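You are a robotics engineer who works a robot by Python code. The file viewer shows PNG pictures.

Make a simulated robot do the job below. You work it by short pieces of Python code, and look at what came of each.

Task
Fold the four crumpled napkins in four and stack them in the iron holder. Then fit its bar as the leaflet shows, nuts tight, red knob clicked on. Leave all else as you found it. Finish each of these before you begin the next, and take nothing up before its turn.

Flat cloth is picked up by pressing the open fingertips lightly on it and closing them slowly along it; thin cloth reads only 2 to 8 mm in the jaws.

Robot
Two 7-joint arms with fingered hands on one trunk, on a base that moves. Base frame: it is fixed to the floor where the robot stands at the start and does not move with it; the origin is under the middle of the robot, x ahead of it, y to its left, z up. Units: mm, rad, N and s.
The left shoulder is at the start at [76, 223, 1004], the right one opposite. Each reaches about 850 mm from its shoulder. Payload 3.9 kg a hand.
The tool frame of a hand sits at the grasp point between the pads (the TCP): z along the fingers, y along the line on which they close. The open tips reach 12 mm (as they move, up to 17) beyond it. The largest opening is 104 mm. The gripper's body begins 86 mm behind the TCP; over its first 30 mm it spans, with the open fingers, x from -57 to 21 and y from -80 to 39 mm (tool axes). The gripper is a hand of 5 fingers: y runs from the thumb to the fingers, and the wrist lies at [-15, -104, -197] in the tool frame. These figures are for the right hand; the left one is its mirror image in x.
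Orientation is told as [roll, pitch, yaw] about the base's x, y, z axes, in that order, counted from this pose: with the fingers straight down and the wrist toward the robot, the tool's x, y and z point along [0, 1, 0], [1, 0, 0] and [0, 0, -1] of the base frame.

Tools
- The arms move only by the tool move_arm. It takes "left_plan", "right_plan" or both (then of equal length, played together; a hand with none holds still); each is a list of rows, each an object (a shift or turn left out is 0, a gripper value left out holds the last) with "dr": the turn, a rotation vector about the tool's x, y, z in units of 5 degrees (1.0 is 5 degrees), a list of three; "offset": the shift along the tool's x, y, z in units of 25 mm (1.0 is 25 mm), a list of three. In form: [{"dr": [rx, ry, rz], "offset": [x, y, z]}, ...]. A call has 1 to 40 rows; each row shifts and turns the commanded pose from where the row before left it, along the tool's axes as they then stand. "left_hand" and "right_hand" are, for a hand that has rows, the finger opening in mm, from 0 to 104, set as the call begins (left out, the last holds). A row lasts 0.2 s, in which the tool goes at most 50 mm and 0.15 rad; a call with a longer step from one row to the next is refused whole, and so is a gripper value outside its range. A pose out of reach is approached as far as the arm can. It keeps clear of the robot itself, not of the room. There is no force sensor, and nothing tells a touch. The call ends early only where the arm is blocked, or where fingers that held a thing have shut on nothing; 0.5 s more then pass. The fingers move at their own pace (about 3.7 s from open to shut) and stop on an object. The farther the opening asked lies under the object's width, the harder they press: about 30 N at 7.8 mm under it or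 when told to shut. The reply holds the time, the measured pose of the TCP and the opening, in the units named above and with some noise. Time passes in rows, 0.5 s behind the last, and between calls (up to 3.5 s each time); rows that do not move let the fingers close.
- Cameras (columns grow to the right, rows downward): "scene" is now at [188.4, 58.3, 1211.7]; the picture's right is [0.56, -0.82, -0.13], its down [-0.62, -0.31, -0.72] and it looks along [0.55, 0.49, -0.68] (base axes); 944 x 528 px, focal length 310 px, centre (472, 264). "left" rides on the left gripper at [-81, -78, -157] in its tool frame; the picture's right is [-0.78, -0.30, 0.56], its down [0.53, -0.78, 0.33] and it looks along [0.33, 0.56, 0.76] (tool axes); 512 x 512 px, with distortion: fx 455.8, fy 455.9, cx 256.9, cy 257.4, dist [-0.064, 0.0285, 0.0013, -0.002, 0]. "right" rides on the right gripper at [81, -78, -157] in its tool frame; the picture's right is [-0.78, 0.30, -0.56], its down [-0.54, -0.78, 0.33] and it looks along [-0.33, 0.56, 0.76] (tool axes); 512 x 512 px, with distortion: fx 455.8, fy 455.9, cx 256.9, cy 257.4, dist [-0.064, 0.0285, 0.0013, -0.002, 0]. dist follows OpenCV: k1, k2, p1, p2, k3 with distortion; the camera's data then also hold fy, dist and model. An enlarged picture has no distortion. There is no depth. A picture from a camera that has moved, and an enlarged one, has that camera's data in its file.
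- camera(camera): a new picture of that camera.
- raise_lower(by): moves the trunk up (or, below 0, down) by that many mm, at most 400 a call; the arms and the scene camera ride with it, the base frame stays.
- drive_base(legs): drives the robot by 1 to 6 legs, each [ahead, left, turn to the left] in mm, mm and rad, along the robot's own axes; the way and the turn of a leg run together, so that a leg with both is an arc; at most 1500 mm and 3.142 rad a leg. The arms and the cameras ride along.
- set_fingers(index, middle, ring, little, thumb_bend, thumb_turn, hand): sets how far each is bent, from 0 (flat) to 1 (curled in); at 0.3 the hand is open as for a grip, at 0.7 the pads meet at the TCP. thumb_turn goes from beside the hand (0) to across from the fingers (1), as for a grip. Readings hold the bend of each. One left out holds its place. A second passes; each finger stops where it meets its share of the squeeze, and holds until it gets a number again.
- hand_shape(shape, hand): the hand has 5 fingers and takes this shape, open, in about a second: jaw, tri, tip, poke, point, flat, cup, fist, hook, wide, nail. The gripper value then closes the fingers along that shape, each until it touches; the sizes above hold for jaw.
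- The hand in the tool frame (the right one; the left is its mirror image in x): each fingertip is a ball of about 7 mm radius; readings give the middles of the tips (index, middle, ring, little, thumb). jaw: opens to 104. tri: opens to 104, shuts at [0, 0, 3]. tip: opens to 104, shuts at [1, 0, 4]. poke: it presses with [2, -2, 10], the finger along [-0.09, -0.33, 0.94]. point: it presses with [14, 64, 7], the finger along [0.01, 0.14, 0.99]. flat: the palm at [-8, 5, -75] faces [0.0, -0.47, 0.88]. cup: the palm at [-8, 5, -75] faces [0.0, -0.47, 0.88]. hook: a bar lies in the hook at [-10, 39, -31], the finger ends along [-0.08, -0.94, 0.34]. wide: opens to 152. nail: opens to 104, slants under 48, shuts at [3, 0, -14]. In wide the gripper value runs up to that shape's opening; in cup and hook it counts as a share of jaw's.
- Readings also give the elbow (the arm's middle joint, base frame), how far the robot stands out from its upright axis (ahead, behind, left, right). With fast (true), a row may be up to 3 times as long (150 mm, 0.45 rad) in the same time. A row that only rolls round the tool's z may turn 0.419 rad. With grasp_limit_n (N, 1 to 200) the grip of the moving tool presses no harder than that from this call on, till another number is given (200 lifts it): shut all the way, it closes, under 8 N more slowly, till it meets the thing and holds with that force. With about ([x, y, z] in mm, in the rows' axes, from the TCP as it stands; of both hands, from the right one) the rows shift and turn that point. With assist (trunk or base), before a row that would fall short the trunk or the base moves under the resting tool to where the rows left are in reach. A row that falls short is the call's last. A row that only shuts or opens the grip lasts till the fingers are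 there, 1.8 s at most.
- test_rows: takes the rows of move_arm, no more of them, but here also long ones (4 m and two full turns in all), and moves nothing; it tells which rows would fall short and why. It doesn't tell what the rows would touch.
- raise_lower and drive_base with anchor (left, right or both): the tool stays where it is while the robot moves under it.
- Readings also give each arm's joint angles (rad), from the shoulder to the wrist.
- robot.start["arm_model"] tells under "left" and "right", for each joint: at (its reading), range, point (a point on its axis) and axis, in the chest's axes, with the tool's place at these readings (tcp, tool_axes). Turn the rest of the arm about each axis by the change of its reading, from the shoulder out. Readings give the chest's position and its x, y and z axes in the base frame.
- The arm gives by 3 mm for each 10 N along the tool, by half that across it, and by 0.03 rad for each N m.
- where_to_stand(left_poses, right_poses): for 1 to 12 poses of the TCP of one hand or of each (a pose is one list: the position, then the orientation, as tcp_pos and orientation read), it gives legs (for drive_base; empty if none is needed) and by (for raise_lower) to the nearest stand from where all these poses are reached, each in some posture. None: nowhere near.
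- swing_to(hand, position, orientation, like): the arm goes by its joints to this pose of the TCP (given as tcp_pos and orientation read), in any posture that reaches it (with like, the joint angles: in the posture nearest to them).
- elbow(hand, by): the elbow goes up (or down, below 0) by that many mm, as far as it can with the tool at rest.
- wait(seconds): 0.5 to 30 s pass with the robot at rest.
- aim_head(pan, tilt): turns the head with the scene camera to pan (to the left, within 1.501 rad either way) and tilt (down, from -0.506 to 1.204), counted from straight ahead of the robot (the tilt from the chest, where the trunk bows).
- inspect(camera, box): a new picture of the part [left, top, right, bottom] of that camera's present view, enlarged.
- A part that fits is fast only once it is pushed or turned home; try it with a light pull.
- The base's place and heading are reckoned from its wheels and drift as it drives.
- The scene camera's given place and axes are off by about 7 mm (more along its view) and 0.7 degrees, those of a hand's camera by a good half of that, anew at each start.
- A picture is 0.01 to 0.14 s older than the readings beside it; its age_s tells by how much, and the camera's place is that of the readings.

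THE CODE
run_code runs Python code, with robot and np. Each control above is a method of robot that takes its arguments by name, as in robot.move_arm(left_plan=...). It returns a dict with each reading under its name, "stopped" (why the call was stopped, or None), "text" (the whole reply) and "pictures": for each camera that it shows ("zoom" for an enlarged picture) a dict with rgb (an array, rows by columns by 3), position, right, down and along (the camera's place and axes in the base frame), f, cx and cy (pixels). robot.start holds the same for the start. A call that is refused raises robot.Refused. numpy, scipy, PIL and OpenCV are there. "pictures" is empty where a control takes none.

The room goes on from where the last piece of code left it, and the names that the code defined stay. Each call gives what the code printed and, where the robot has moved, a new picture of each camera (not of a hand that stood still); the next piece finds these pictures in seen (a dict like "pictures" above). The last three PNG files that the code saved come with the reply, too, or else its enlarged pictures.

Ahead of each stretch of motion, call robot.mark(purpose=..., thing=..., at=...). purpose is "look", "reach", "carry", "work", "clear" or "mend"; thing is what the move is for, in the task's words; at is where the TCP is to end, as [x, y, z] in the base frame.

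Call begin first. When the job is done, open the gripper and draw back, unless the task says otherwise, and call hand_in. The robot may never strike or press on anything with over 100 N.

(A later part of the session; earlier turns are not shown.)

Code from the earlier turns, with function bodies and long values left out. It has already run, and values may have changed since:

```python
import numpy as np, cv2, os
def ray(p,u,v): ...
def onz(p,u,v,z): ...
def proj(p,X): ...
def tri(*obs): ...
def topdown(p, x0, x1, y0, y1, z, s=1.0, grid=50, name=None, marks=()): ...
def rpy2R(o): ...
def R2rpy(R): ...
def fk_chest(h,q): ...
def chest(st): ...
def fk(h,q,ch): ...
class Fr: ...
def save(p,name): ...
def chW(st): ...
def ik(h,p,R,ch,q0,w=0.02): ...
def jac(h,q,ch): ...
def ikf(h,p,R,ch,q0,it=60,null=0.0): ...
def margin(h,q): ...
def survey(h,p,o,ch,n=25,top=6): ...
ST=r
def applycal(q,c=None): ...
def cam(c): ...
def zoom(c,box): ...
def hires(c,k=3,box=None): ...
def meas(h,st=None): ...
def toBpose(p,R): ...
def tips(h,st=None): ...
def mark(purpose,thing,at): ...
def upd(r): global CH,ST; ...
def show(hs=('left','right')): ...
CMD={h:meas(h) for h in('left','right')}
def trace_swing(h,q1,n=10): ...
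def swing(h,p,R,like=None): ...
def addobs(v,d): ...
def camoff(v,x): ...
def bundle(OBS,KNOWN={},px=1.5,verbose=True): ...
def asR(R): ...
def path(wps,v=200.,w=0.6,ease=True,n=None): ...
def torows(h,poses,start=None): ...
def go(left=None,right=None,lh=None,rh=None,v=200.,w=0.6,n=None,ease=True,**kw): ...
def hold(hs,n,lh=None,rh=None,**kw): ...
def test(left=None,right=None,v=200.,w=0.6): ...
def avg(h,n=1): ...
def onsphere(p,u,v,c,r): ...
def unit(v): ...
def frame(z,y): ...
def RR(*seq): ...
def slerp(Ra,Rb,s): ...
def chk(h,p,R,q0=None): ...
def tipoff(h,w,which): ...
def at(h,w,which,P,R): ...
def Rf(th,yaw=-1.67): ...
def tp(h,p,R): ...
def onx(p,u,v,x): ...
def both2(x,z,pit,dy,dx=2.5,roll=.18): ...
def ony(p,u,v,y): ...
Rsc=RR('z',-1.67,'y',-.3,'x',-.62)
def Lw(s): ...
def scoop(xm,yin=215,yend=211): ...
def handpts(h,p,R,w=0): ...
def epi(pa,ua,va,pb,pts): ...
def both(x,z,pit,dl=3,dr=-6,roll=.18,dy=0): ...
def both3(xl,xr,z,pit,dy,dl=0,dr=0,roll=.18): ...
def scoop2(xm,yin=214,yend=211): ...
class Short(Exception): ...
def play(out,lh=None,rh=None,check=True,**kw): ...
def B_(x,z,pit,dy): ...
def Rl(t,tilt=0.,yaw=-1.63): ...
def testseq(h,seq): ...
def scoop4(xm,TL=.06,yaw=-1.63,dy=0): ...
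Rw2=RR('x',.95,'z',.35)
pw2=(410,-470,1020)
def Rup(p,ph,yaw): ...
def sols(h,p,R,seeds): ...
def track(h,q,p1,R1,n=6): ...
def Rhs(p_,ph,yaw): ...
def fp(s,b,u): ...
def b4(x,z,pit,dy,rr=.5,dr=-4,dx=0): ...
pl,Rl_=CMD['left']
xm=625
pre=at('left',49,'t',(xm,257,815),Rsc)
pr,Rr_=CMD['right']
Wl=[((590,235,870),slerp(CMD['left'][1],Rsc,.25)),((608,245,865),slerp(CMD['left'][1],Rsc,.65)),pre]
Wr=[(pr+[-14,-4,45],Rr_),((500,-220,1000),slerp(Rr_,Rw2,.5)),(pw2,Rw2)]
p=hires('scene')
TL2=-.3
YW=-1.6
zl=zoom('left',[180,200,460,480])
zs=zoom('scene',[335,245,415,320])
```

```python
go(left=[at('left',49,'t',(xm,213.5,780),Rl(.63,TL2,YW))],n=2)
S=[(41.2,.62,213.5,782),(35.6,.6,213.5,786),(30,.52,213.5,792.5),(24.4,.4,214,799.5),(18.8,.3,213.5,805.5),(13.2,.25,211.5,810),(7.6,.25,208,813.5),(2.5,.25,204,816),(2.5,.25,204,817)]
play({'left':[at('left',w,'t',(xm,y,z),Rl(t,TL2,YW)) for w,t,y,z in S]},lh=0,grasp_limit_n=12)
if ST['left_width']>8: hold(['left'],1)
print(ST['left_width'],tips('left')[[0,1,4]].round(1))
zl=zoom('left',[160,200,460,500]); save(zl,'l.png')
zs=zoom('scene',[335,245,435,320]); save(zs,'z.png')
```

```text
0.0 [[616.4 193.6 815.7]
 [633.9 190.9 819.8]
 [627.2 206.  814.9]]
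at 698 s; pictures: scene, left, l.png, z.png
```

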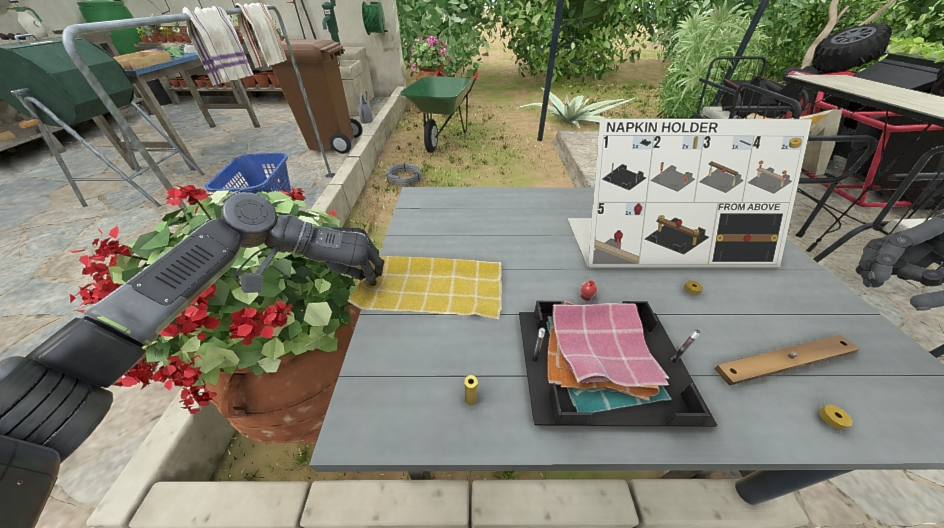

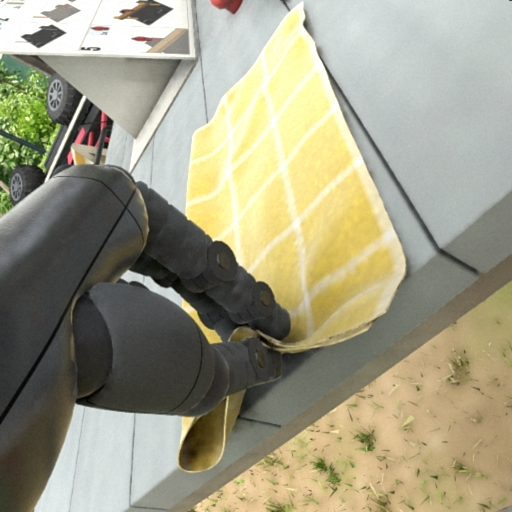

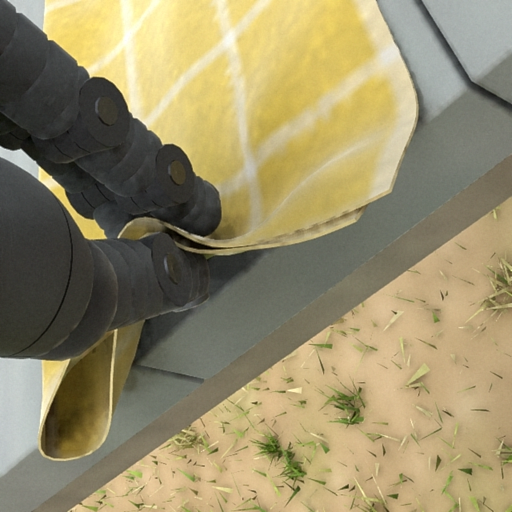

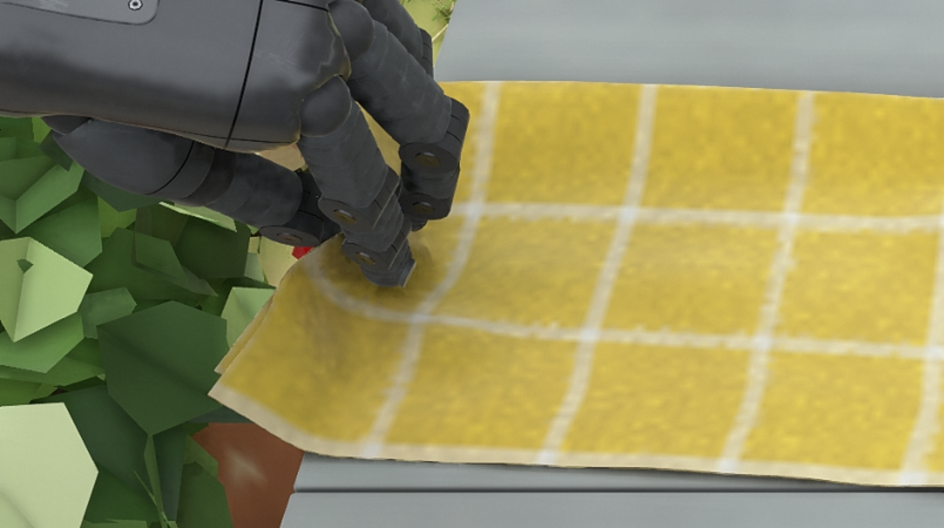

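```python
mark('work','yellow napkin',(598,100,831))
go(left=[((608,236,842),Rl(.4,TL2,-1.64)),((592,280,870),Rl(.5,TL2,-1.67)),((592,314,890),Rl(.55,TL2,-1.65))],v=80)
show(['left'])
p=hires('scene'); topdown(p,480,760,-20,380,803,2.4,50,'td.png')
```

```text
left p [592.4 315.3 889.9] rpy [ 0.297 -0.548 -1.65 ] err [ 0.4  1.3 -0.1] [ 0.002  0.002 -0.002] w 0.0 q [ 1.3   0.88 -0.8   0.95  2.31 -1.54 -1.66] elb [265. 467. 962.]
at 701 s; pictures: scene, left, td.png
```

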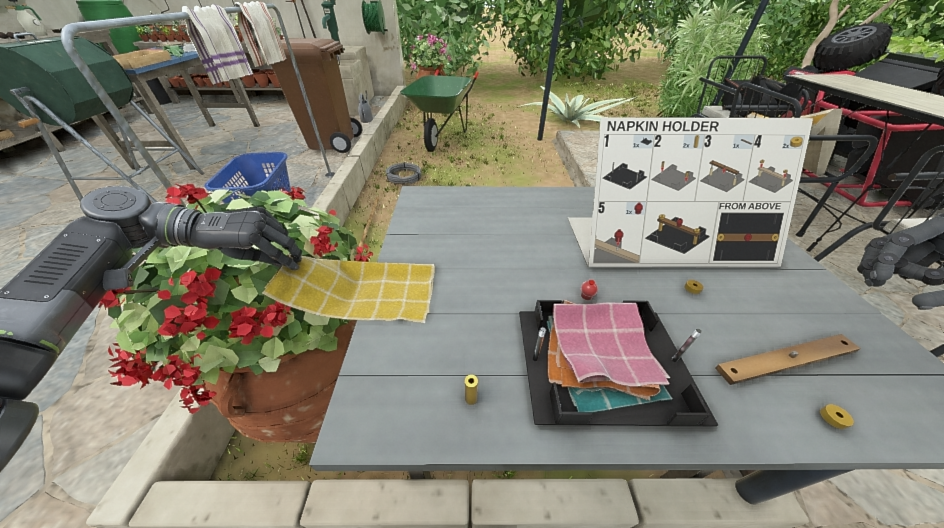

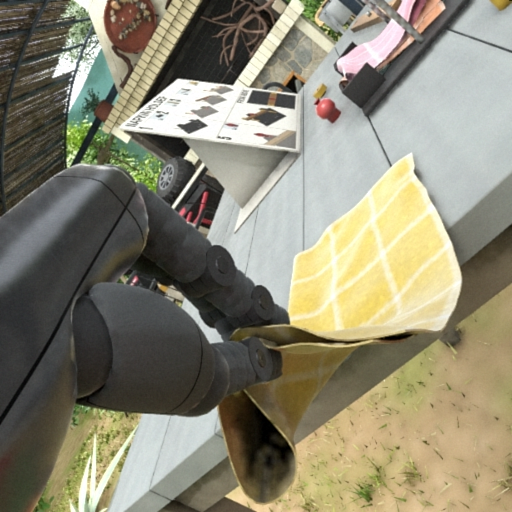

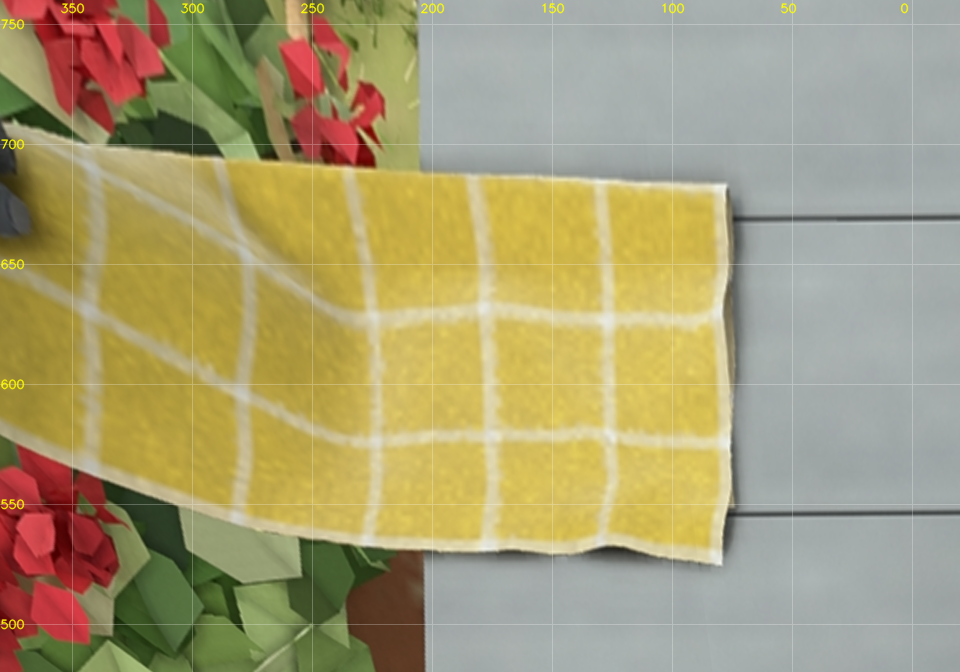

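```python
Y2=-1.6
for thf in (.45,.55,.7):
    W=[((597,282,914),Rl(.3,TL2,-1.62)),((600,222,914),Rl(-.05,TL2,Y2)),((601,155,878),Rl(-thf*.68,TL2,Y2)),((601,101,831),Rl(-thf,TL2,Y2))]
    out=path({'left':W},90,.55); q=np.array(ST['left_joint angles']); print(thf)
    for p,R in out['left'][3::3]+[out['left'][-1]]: q=chk('left',p,R,q)
```

```text
0.45
left [598. 262. 914.] [ 1.42  0.85 -0.85  1.26  1.93 -1.44 -1.33] e 0.0 0.000 m 0.57 elb [281. 457. 984.] wr [ 560.  401. 1085.]
left [600. 209. 912.] [ 1.61  0.77 -1.11  1.4   1.74 -1.39 -1.11] e 0.0 0.000 m 0.62 elb [ 308.  435. 1018.] wr [ 559.  295. 1114.]
left [601. 162. 883.] [ 1.68  0.65 -1.3   1.44  1.6  -1.35 -0.96] e 0.0 0.000 m 0.65 elb [ 333.  403. 1032.] wr [ 558.  211. 1097.]
left [601. 120. 850.] [ 1.69  0.52 -1.4   1.42  1.49 -1.34 -0.85] e 0.0 0.000 m 0.67 elb [ 355.  366. 1031.] wr [ 558.  143. 1068.]
left [601. 101. 831.] [ 1.68  0.45 -1.44  1.4   1.43 -1.34 -0.81] e 0.0 0.000 m 0.67 elb [ 364.  345. 1026.] wr [ 557.  113. 1050.]
0.55
left [598. 262. 914.] [ 1.42  0.85 -0.85  1.26  1.93 -1.44 -1.33] e 0.0 0.000 m 0.57 elb [281. 457. 984.] wr [ 560.  401. 1085.]
left [600. 209. 912.] [ 1.61  0.77 -1.12  1.4   1.73 -1.39 -1.1 ] e 0.0 0.000 m 0.62 elb [ 309.  435. 1020.] wr [ 559.  292. 1115.]
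left [601. 162. 883.] [ 1.71  0.63 -1.34  1.44  1.58 -1.37 -0.94] e 0.0 0.000 m 0.63 elb [ 338.  397. 1040.] wr [ 558.  198. 1099.]
left [601. 120. 850.] [ 1.73  0.48 -1.46  1.41  1.47 -1.37 -0.83] e 0.0 0.000 m 0.63 elb [ 361.  353. 1042.] wr [ 557.  124. 1069.]
left [601. 101. 831.] [ 1.72  0.4  -1.51  1.37  1.41 -1.38 -0.79] e 0.0 0.000 m 0.63 elb [ 370.  329. 1037.] wr [ 557.   91. 1050.]
0.7
left [598. 262. 914.] [ 1.42  0.85 -0.85  1.26  1.93 -1.44 -1.33] e 0.0 0.000 m 0.57 elb [281. 457. 984.] wr [ 560.  401. 1085.]
left [600. 209. 912.] [ 1.63  0.76 -1.14  1.4   1.72 -1.39 -1.1 ] e 0.0 0.000 m 0.61 elb [ 310.  434. 1023.] wr [ 559.  289. 1117.]
left [601. 162. 883.] [ 1.76  0.59 -1.41  1.43  1.55 -1.4  -0.91] e 0.0 0.000 m 0.60 elb [ 344.  387. 1051.] wr [ 557.  178. 1102.]
left [601. 120. 850.] [ 1.78  0.41 -1.55  1.38  1.43 -1.43 -0.8 ] e 0.0 0.000 m 0.58 elb [ 369.  333. 1056.] wr [ 556.   95. 1068.]
left [601. 101. 831.] [ 1.77  0.32 -1.6   1.33  1.38 -1.45 -0.76] e 0.0 0.000 m 0.56 elb [ 378.  304. 1051.] wr [ 556.   58. 1046.]
at 701 s; pictures: none, as the robot has not moved
```

```python
thf=.72
W=[((597,282,914),Rl(.3,TL2,-1.62)),((600,222,914),Rl(-.08,TL2,Y2)),((601,155,878),Rl(-.48,TL2,Y2)),((601,104,833),Rl(-thf,TL2,Y2))]
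go(left=W,v=90,w=.55)
show(['left']); print(tips('left')[[0,1,4]].round(1))
zs=zoom('scene',[330,230,470,340]); save(zs,'z.png')
zr=zoom('right',[20,90,200,240]); save(zr,'r.png')
```

```text
left p [601.6 104.8 832.9] rpy [ 0.298  0.717 -1.599] err [ 0.6  0.8 -0.1] [-0.003  0.001  0.002] w 0.0 q [ 1.69  0.31 -1.46  1.33  1.27 -1.55 -0.78] elb [ 378.  306. 1028.]
[[594.4 107.6 827.6]
 [610.5 102.7 829.3]
 [602.9 114.2 836.1]]
at 705 s; pictures: scene, left, z.png, r.png
```

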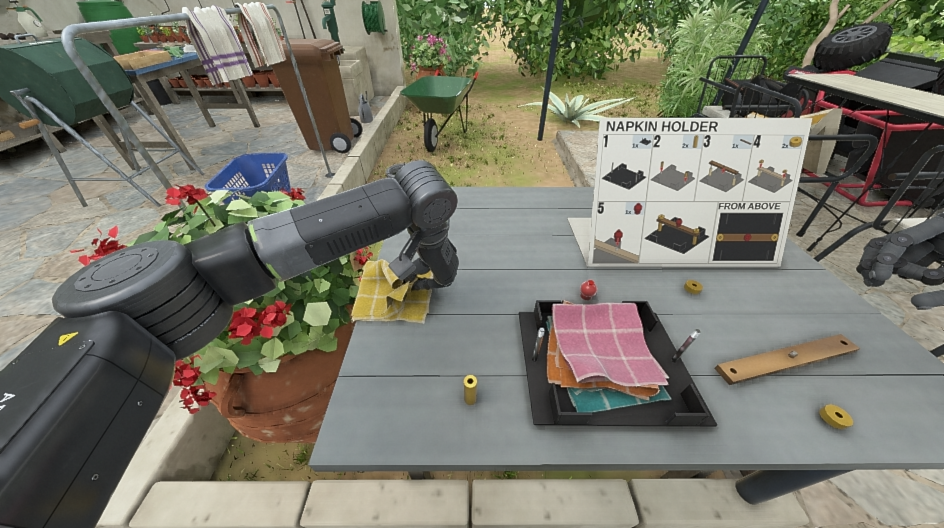

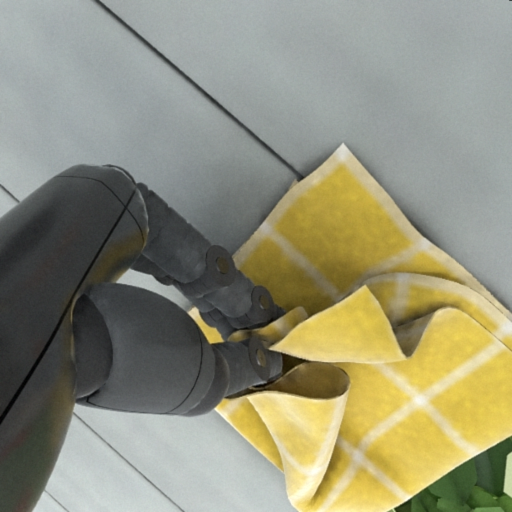

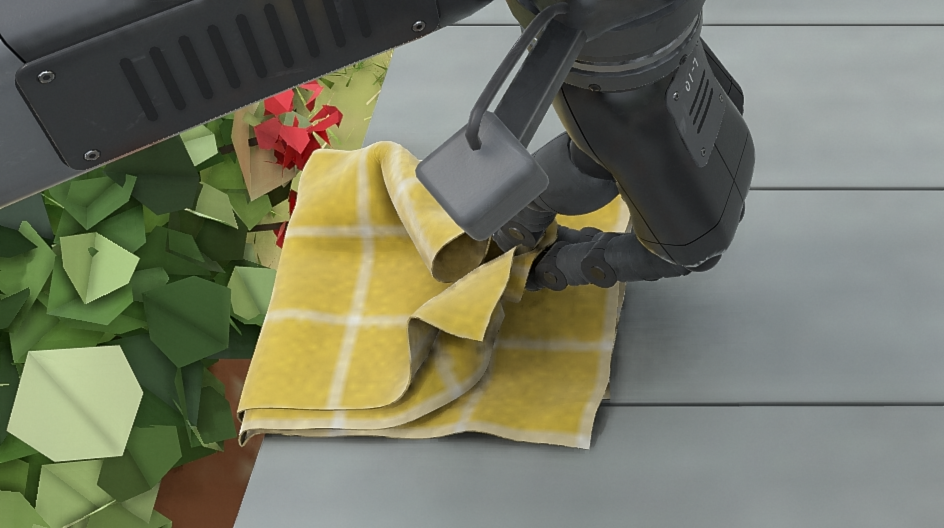

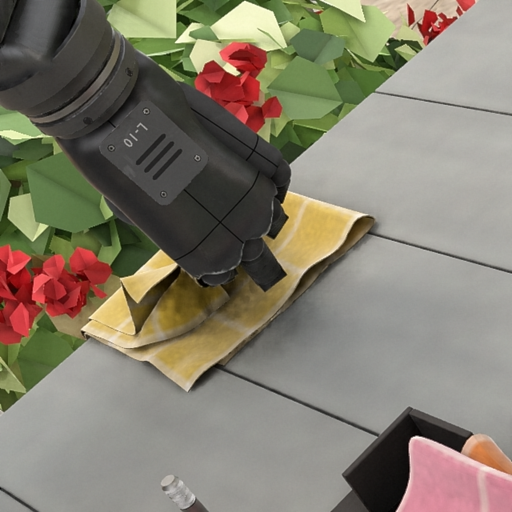

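```python
mark('mend','yellow napkin',(595,312,868))
W=[((601,155,878),Rl(-.4,TL2,Y2)),((600,222,912),Rl(.1,TL2,Y2)),((597,280,902),Rl(.45,TL2,-1.62)),((595,312,868),Rl(.4,TL2,-1.62))]
go(left=W,v=100,w=.6)
show(['left'])
zs=zoom('scene',[250,220,450,340]); save(zs,'z.png')
```

```text
left p [595.8 312.8 867.5] rpy [ 0.302 -0.401 -1.624] err [ 0.8  0.8 -0.5] [-0.001 -0.002 -0.003] w 0.0 q [ 1.29  0.9  -0.83  1.05  2.19 -1.45 -1.63] elb [259. 472. 962.]
at 708 s; pictures: scene, left, z.png
```

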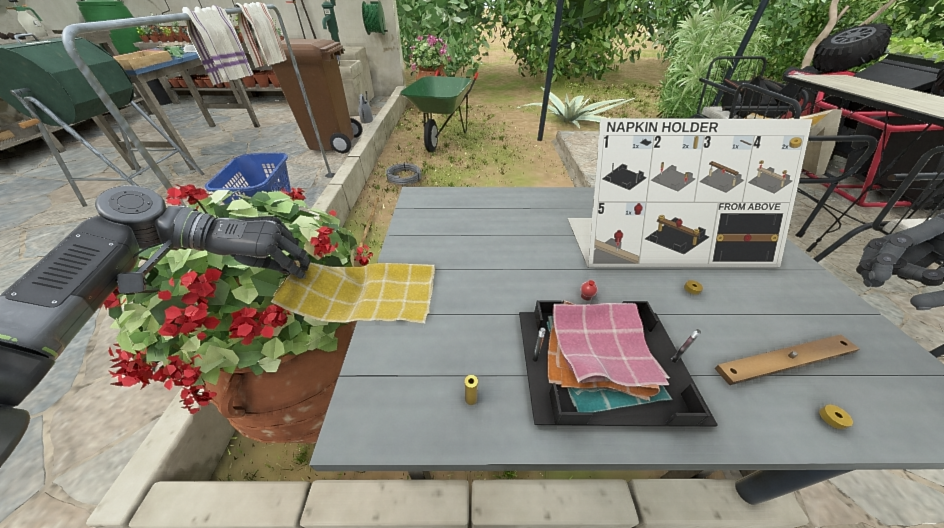

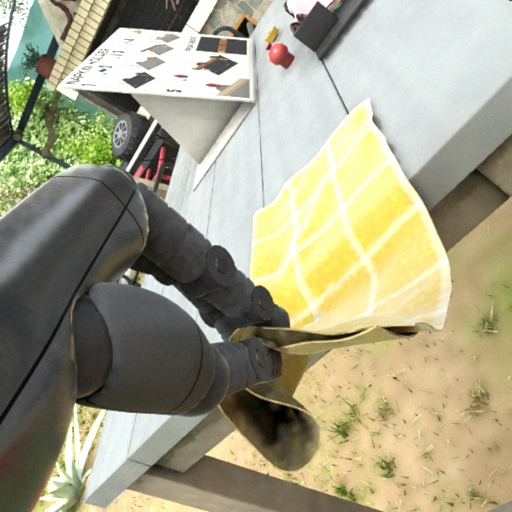

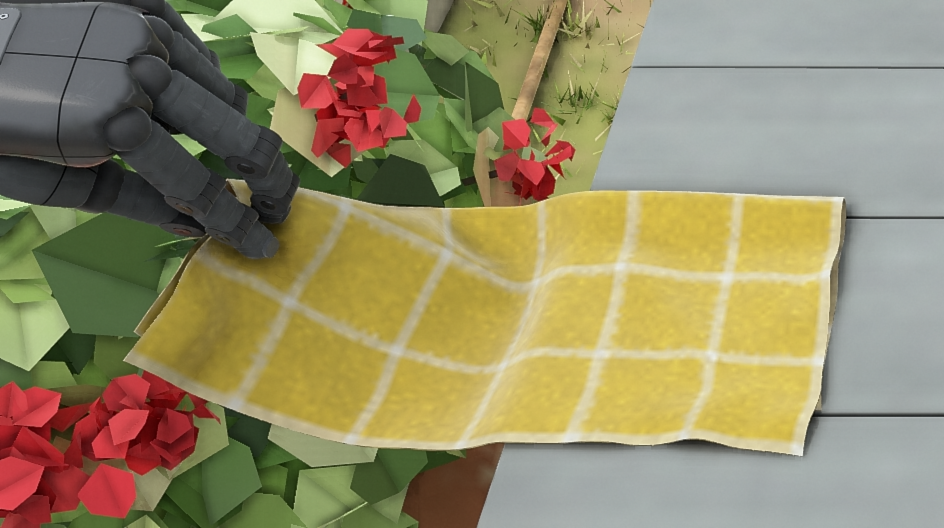

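```python
go(left=[((595,308,880),Rl(-.35,-.2,-1.8))],w=.6)
show(['left'])
zs=zoom('scene',[250,200,450,340]); save(zs,'z.png')
zr=zoom('right',[0,40,200,240]); save(zr,'r.png')
```

```text
left p [595.2 308.8 879.9] rpy [ 0.199  0.354 -1.8  ] err [ 0.2  0.8 -0.1] [ 0.004 -0.     0.   ] w 0.0 q [ 1.62  0.79 -1.14  1.26  1.64 -1.63 -1.44] elb [ 302.  445. 1020.]
at 710 s; pictures: scene, left, z.png, r.png
```

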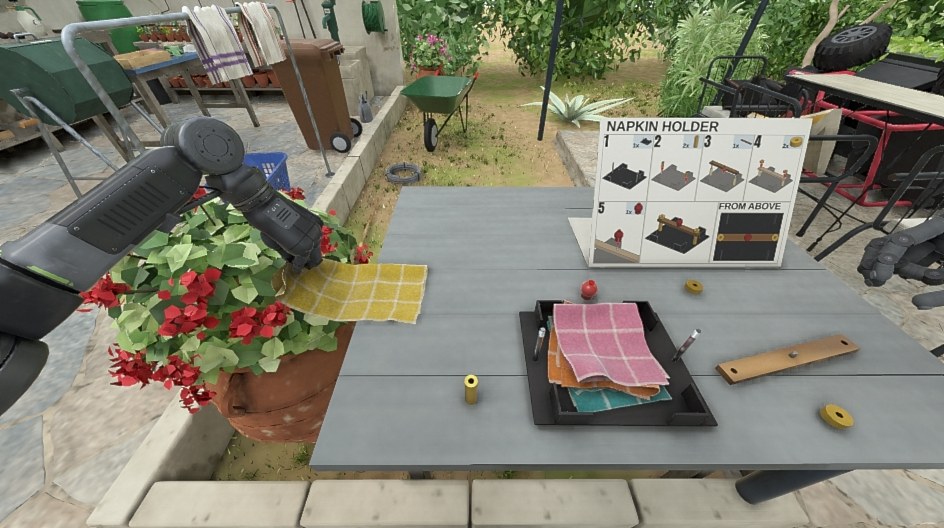

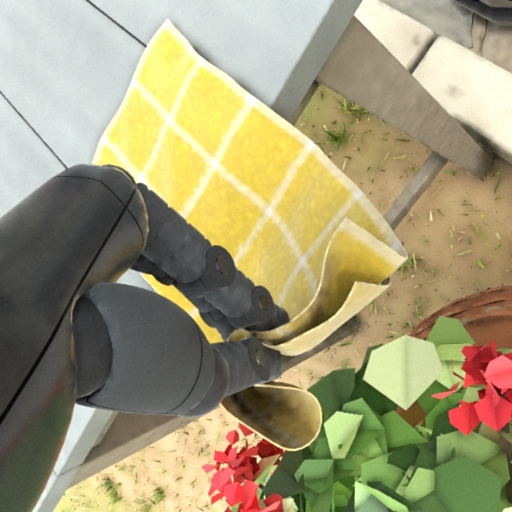

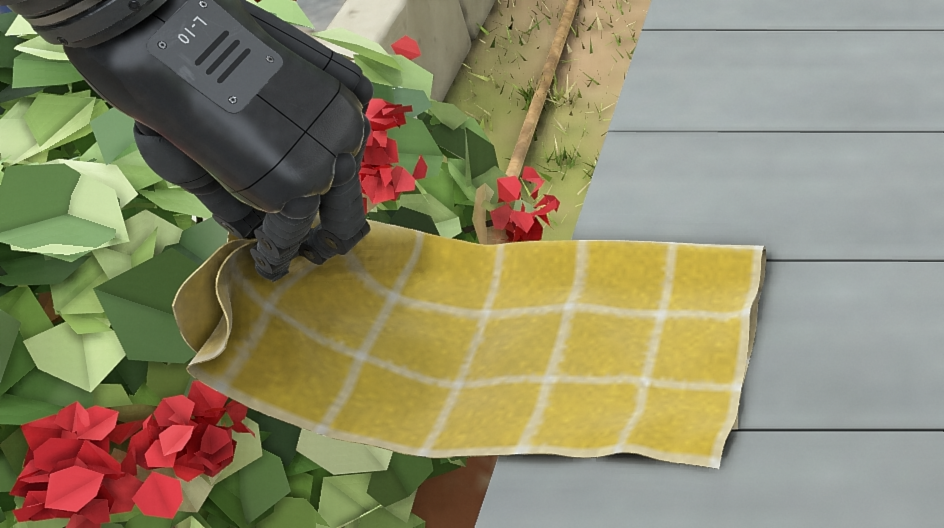

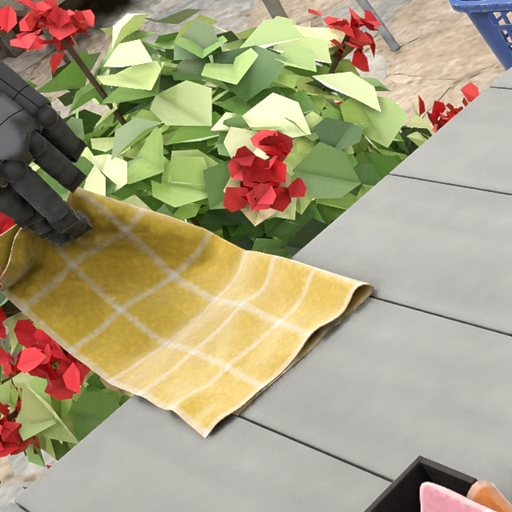

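```python
lf=cam('left'); print('right end',onz(zs,765,247,806).round(),onz(zs,720,467,803).round(),onz(zs,748,310,803).round(),onz(zs,741,387,803).round())
mark('work','yellow napkin',(601,118,835))
W=[((597,278,915),Rl(-.38,-.22,-1.8)),((600,228,926),Rl(-.48,-.25,-1.78)),((601,168,890),Rl(-.62,-.28,-1.7)),((601,122,838),Rl(-.72,-.3,-1.62))]
go(left=W,v=90,w=.55)
show(['left']); print(tips('left')[[0,1,4]].round(1))
zs=zoom('scene',[320,230,470,340]); save(zs,'z.png')
zr=zoom('right',[20,90,200,240]); save(zr,'r.png')
```

```text
right end [676.  90. 806.] [522.  95. 803.] [628.  94. 803.] [573.  91. 803.]
left p [601.3 122.4 837.2] rpy [ 0.297  0.723 -1.627] err [ 0.3  0.4 -0.8] [ 0.003  0.002 -0.005] w 0.0 q [ 1.66  0.36 -1.4   1.37  1.24 -1.59 -0.83] elb [ 374.  320. 1020.]
[[594.2 125.3 831.9]
 [610.1 120.  833.6]
 [602.9 131.7 840.5]]
at 714 s; pictures: scene, left, z.png, r.png
```

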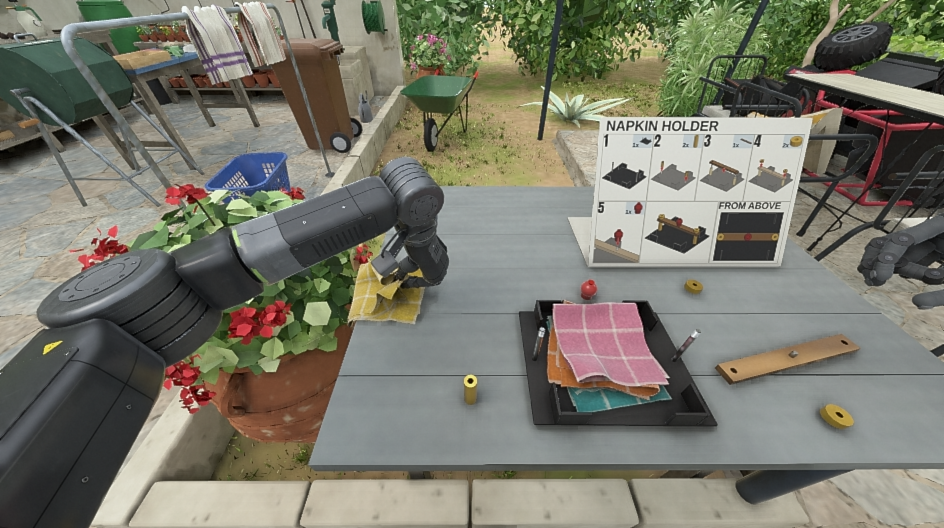

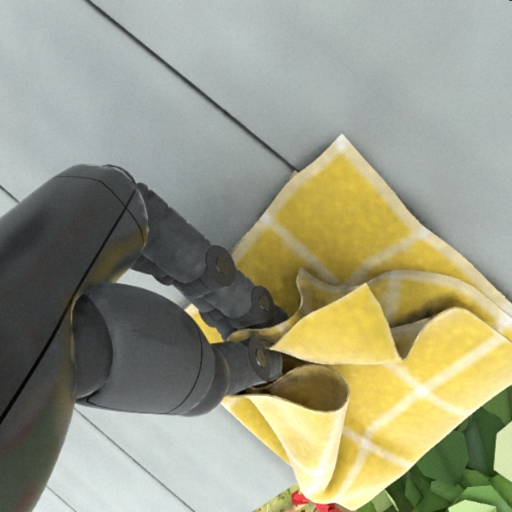

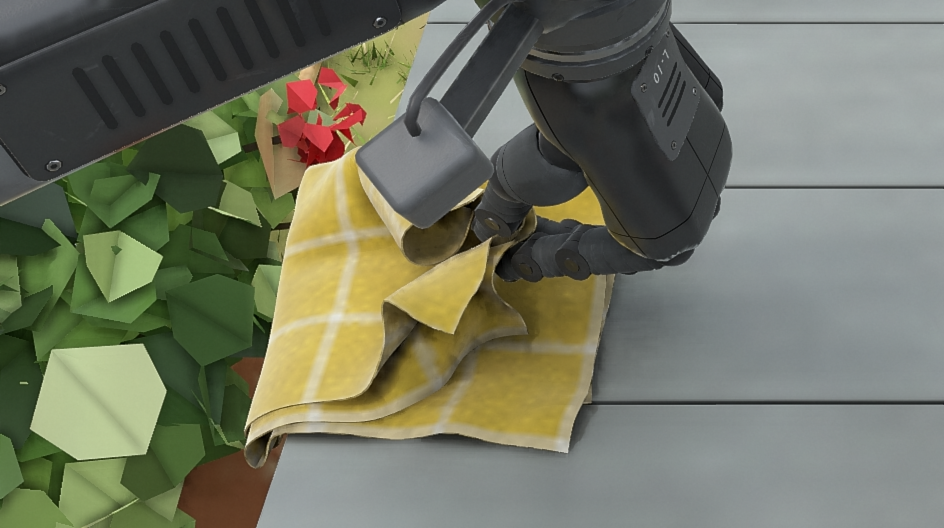

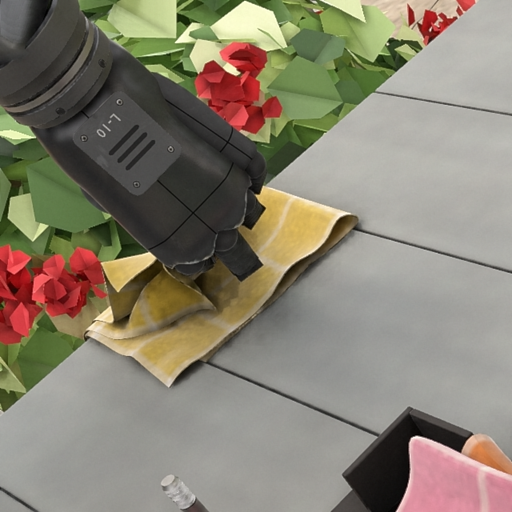

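```python
go(left=[((601,108,832),Rl(-.78,-.3,-1.62))],v=50)
mark('clear','yellow napkin',(601,85,845))
hold(['left'],4,lh=20)
show(['left']); print(tips('left')[[0,1,4]].round(1))
zs=zoom('scene',[320,230,470,340]); save(zs,'z.png')
zl=zoom('left',[180,180,512,512]); save(zl,'l.png')
```

```text
left p [601.2 108.4 831.6] rpy [ 0.302  0.78  -1.625] err [ 0.2  0.4 -0.4] [-0.    -0.002 -0.006] w 21.2 q [ 1.66  0.3  -1.44  1.33  1.2  -1.61 -0.81] elb [ 379.  300. 1019.]
[[593.6 101.7 815.4]
 [610.5  96.2 817.4]
 [603.1 122.6 842.9]]
at 716 s; pictures: scene, left, z.png, l.png
```

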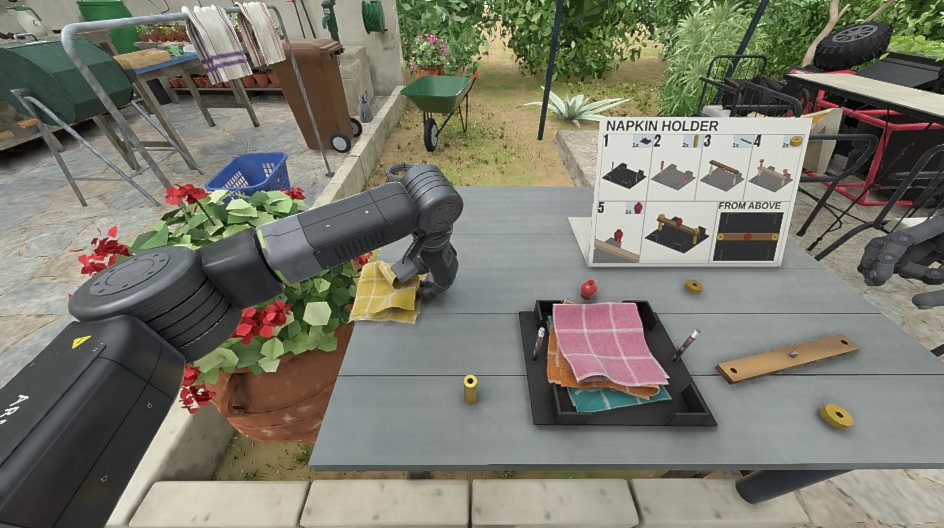

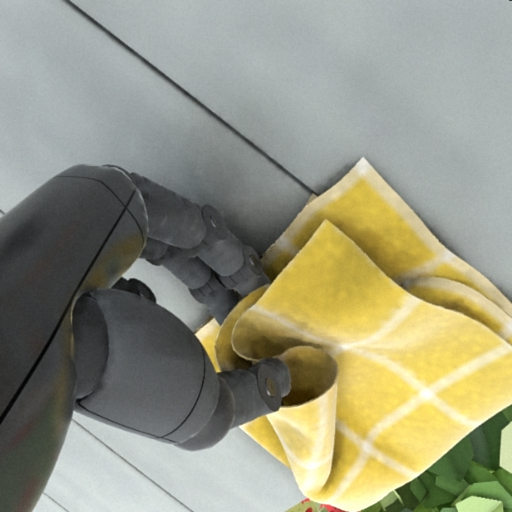

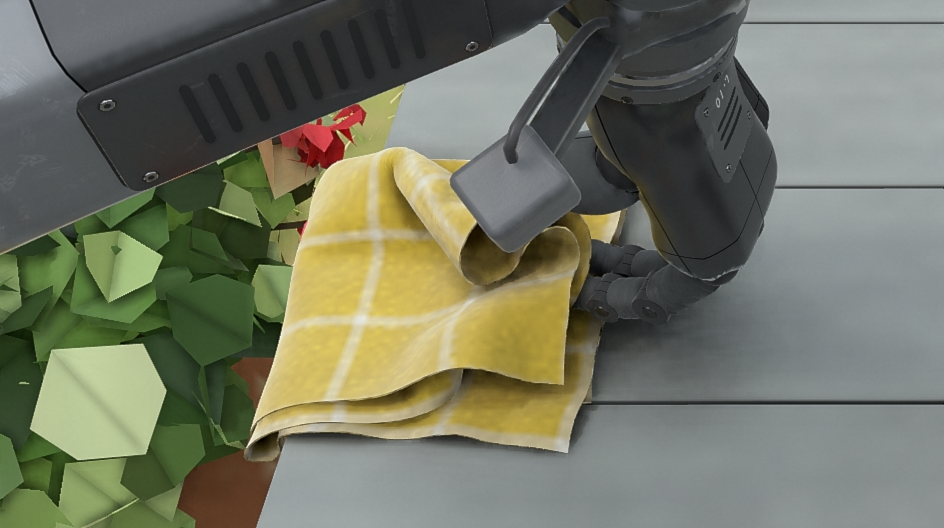

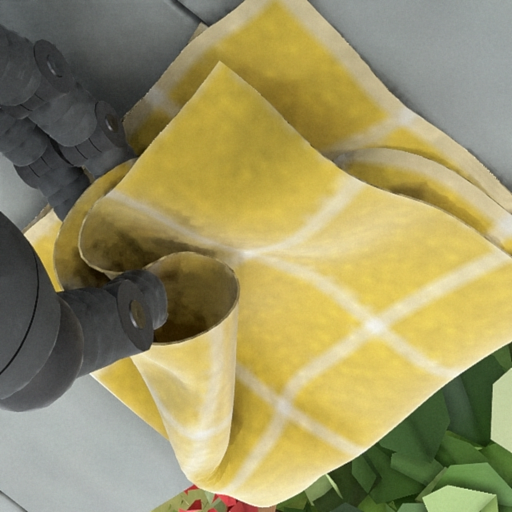

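```python
print('mouth',tri((zs,461,262),(zl,239,290)),tri((zs,490,286),(zl,200,252)))
go(left=[((601,86,840),Rl(-.78,-.3,-1.62)),((596,84,872),Rl(-.55,-.32,-1.55)),((585,115,895),Rl(-.1,-.4,-1.4))],v=80,w=.6)
show(['left']); print(tips('left')[[0,1,4]].round(1))
zs=zoom('scene',[320,230,470,340]); save(zs,'z.png')
zr=zoom('right',[20,90,200,240]); save(zr,'r.png')
```

```text
mouth (array([578.354, 138.085, 845.624]), [1.3, 1.3]) (array([618.806, 141.976, 790.12 ]), [2.0, 2.0])
left p [584.4 115.4 894.7] rpy [ 0.4    0.103 -1.4  ] err [-0.6  0.4 -0.3] [ 0.003  0.    -0.   ] w 21.2 q [ 1.52  0.66 -1.09  1.68  1.36 -1.27 -0.6 ] elb [325. 410. 991.]
[[580.6  99.  885.8]
 [597.4  99.3 891.9]
 [582.6 133.6 894.6]]
at 719 s; pictures: scene, left, z.png, r.png
```

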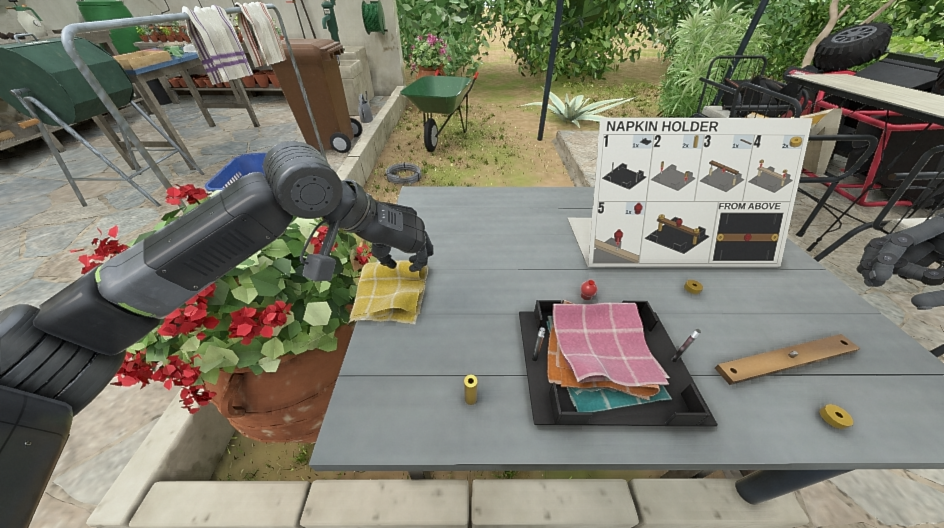

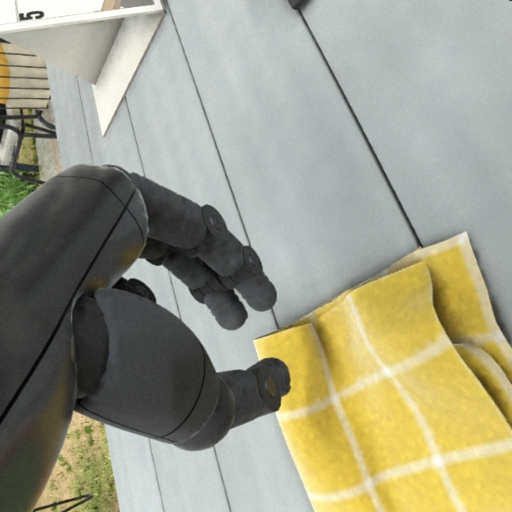

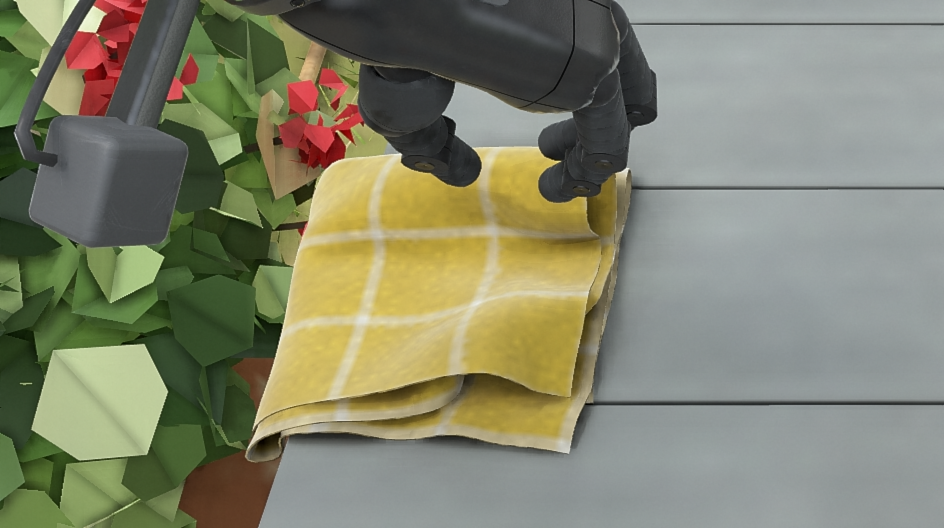

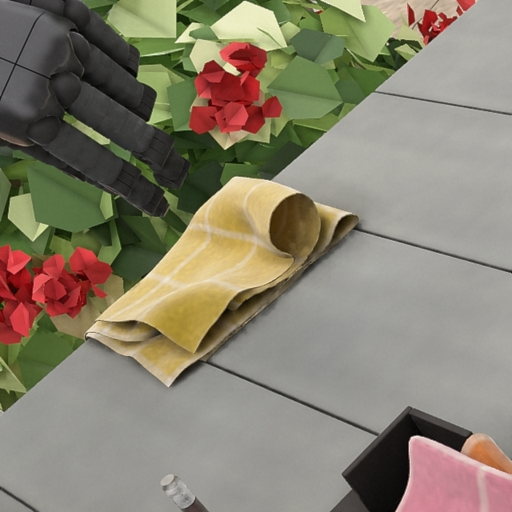

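```python
xm=601; TL=.04
W=[((592,200,890),Rl(.3,-.2,-1.5)),at('left',49,'t',(xm,262,822),Rl(.62,TL,-1.6)),at('left',49,'t',(xm,252,792),Rl(.65,TL,-1.6))]
mark('reach','yellow napkin',(xm,200,818))
test(left=W)
go(left=W,lh=49,v=[170,150,80],w=.6)
show(['left']); print(tips('left')[[0,1,4]].round(1))
zs=zoom('scene',[320,230,470,340]); save(zs,'z.png')
zl=zoom('left',[150,150,480,480]); save(zl,'l.png')
```

```text
10 rows: every row is in reach
left fingertips at the last pose, as now bent (base frame): [[600.0, 1024.0, 821.0], [618.0, 1026.0, 822.0], [627.0, 1083.0, 853.0], [638.0, 1090.0, 857.0], [604.0, 1054.0, 801.0]]
left p [600.9 229.1 813.7] rpy [-0.045 -0.651 -1.601] err [ 0.5  1.  -0.6] [-0.001  0.004 -0.004] w 48.2 q [ 1.33  0.51 -0.77  0.5   2.17 -1.76 -1.66] elb [334. 372. 939.]
[[590.8 202.1 829.6]
 [609.  202.1 829.3]
 [600.8 253.6 792.1]]
at 721 s; pictures: scene, left, z.png, l.png
```

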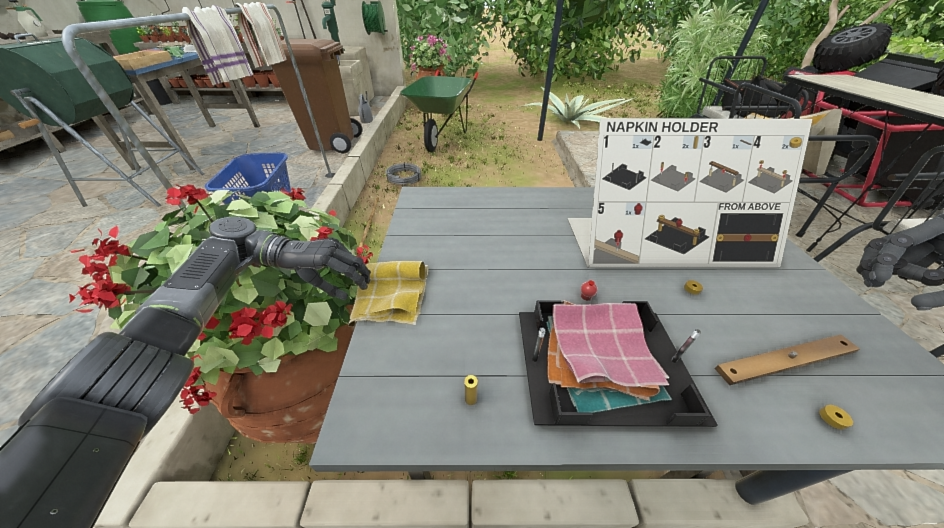

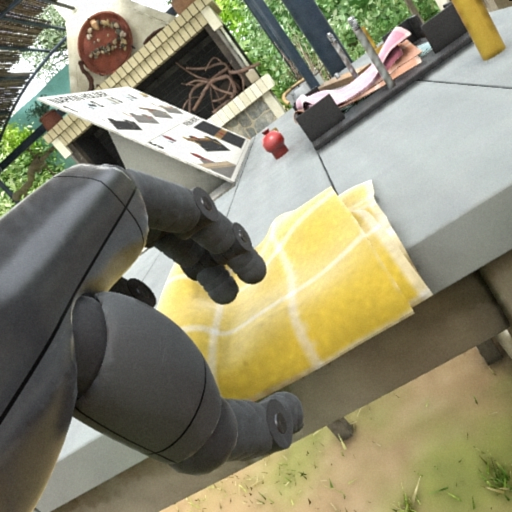

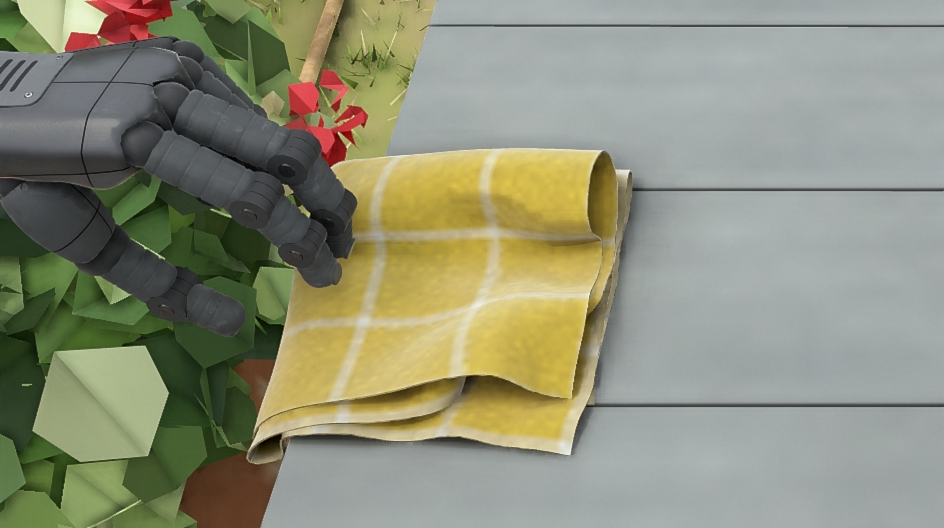

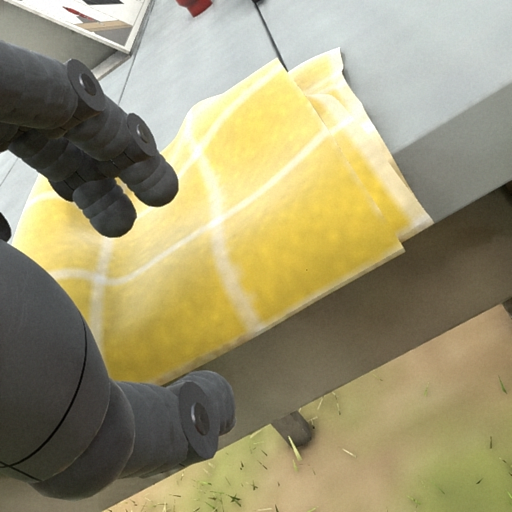

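```python
X=tri((zs,358,322),(zl,218,220)); print('cross',X)
print('cross2',tri((zs,379,235),(zl,100,278)))
print('near low',epi(zl,403,250,zs,[(250,435),(247,450),(252,463),(270,462),(281,455)]),epi(zl,433,224,zs,[(250,435),(247,450),(252,463),(270,462),(281,455),(284,440)]))
for x in (570,575,580): print(x,onx(zl,255,330,x).round(), onx(zl,225,270,x).round())
print('out edge',[onz(zs,285,328,z).round() for z in (785,795,805)],[onz(zs,298,270,z).round() for z in (785,795,805)])
```

```text
cross (array([586.633, 190.705, 805.405]), [1.0, 1.0])
cross2 (array([631.532, 191.796, 810.75 ]), [0.9, 0.9])
near low (array([542.204, 226.661, 786.193]), 0.0, (250, 436)) (array([532.104, 223.711, 786.725]), 0.0, (249, 456))
570 [570. 280. 821.] [570. 271. 831.]
575 [575. 266. 812.] [575. 256. 823.]
580 [580. 251. 803.] [580. 240. 815.]
out edge [array([600., 229., 785.]), array([591., 224., 795.]), array([582., 219., 805.])] [array([634., 233., 785.]), array([624., 228., 795.]), array([615., 223., 805.])]
at 721 s; pictures: none, as the robot has not moved
```

```python
YW=-1.6
go(left=[at('left',60,'t',(xm,250,774),Rl(.68,TL,YW)),at('left',60,'t',(xm,236,770),Rl(.7,TL,YW)),at('left',60,'t',(xm,215,770),Rl(.7,TL,YW))],lh=60,v=60)
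print(ST['left_width'],tips('left')[[0,1,4]].round(1))
save(zoom('left',[150,180,450,480]),'l0.png')
```

```text
58.3 [[590.7 158.3 816.9]
 [608.7 157.4 817.3]
 [602.5 215.9 769.7]]
at 723 s; pictures: scene, left, l0.png
```

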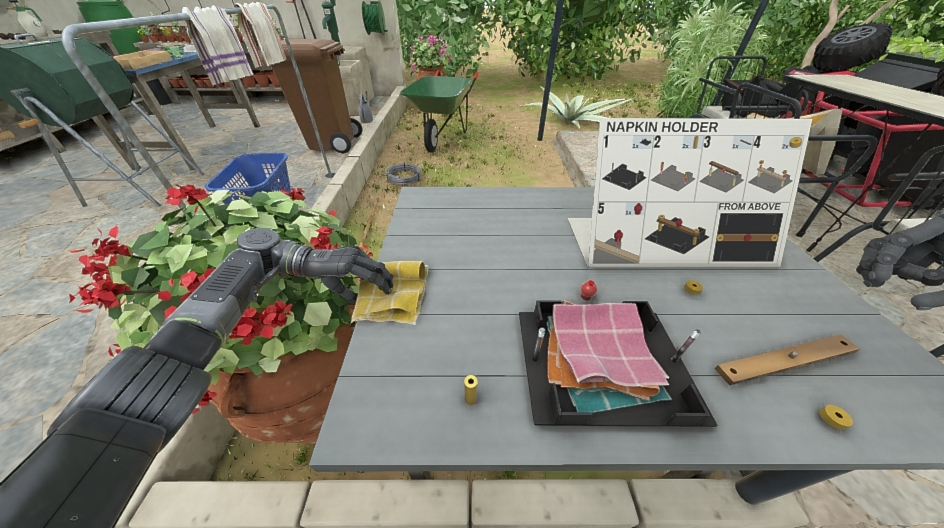

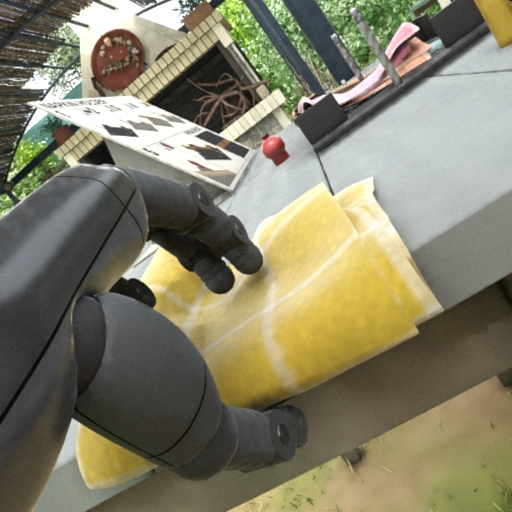

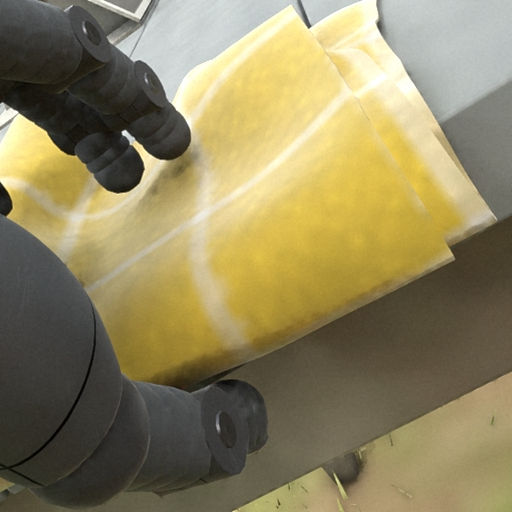

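```python
S=[(51,.69,215,774),(45.4,.66,215.5,779.5),(39.8,.62,216.5,785.5),(34.2,.56,217.5,791),(28.6,.48,218.5,797),(23,.40,219,802.5),(17.4,.32,219,807),(11.8,.25,218.5,811),(6.2,.2,216.5,814),(3,.18,215,816),(3,.18,215,817)]
play({'left':[at('left',w,'t',(xm,y,z),Rl(t,TL,YW)) for w,t,y,z in S]},lh=0,grasp_limit_n=12)
if ST['left_width']>10: hold(['left'],1)
print(ST['left_width'],tips('left')[[0,1,4]].round(1))
save(zoom('scene',[320,230,470,340]),'z.png'); save(zoom('left',[160,200,460,500]),'l1.png')
```

```text
0.0 [[591.1 201.9 818.6]
 [608.8 201.6 817.4]
 [601.2 217.7 816. ]]
at 726 s; pictures: scene, left, z.png, l1.png
```

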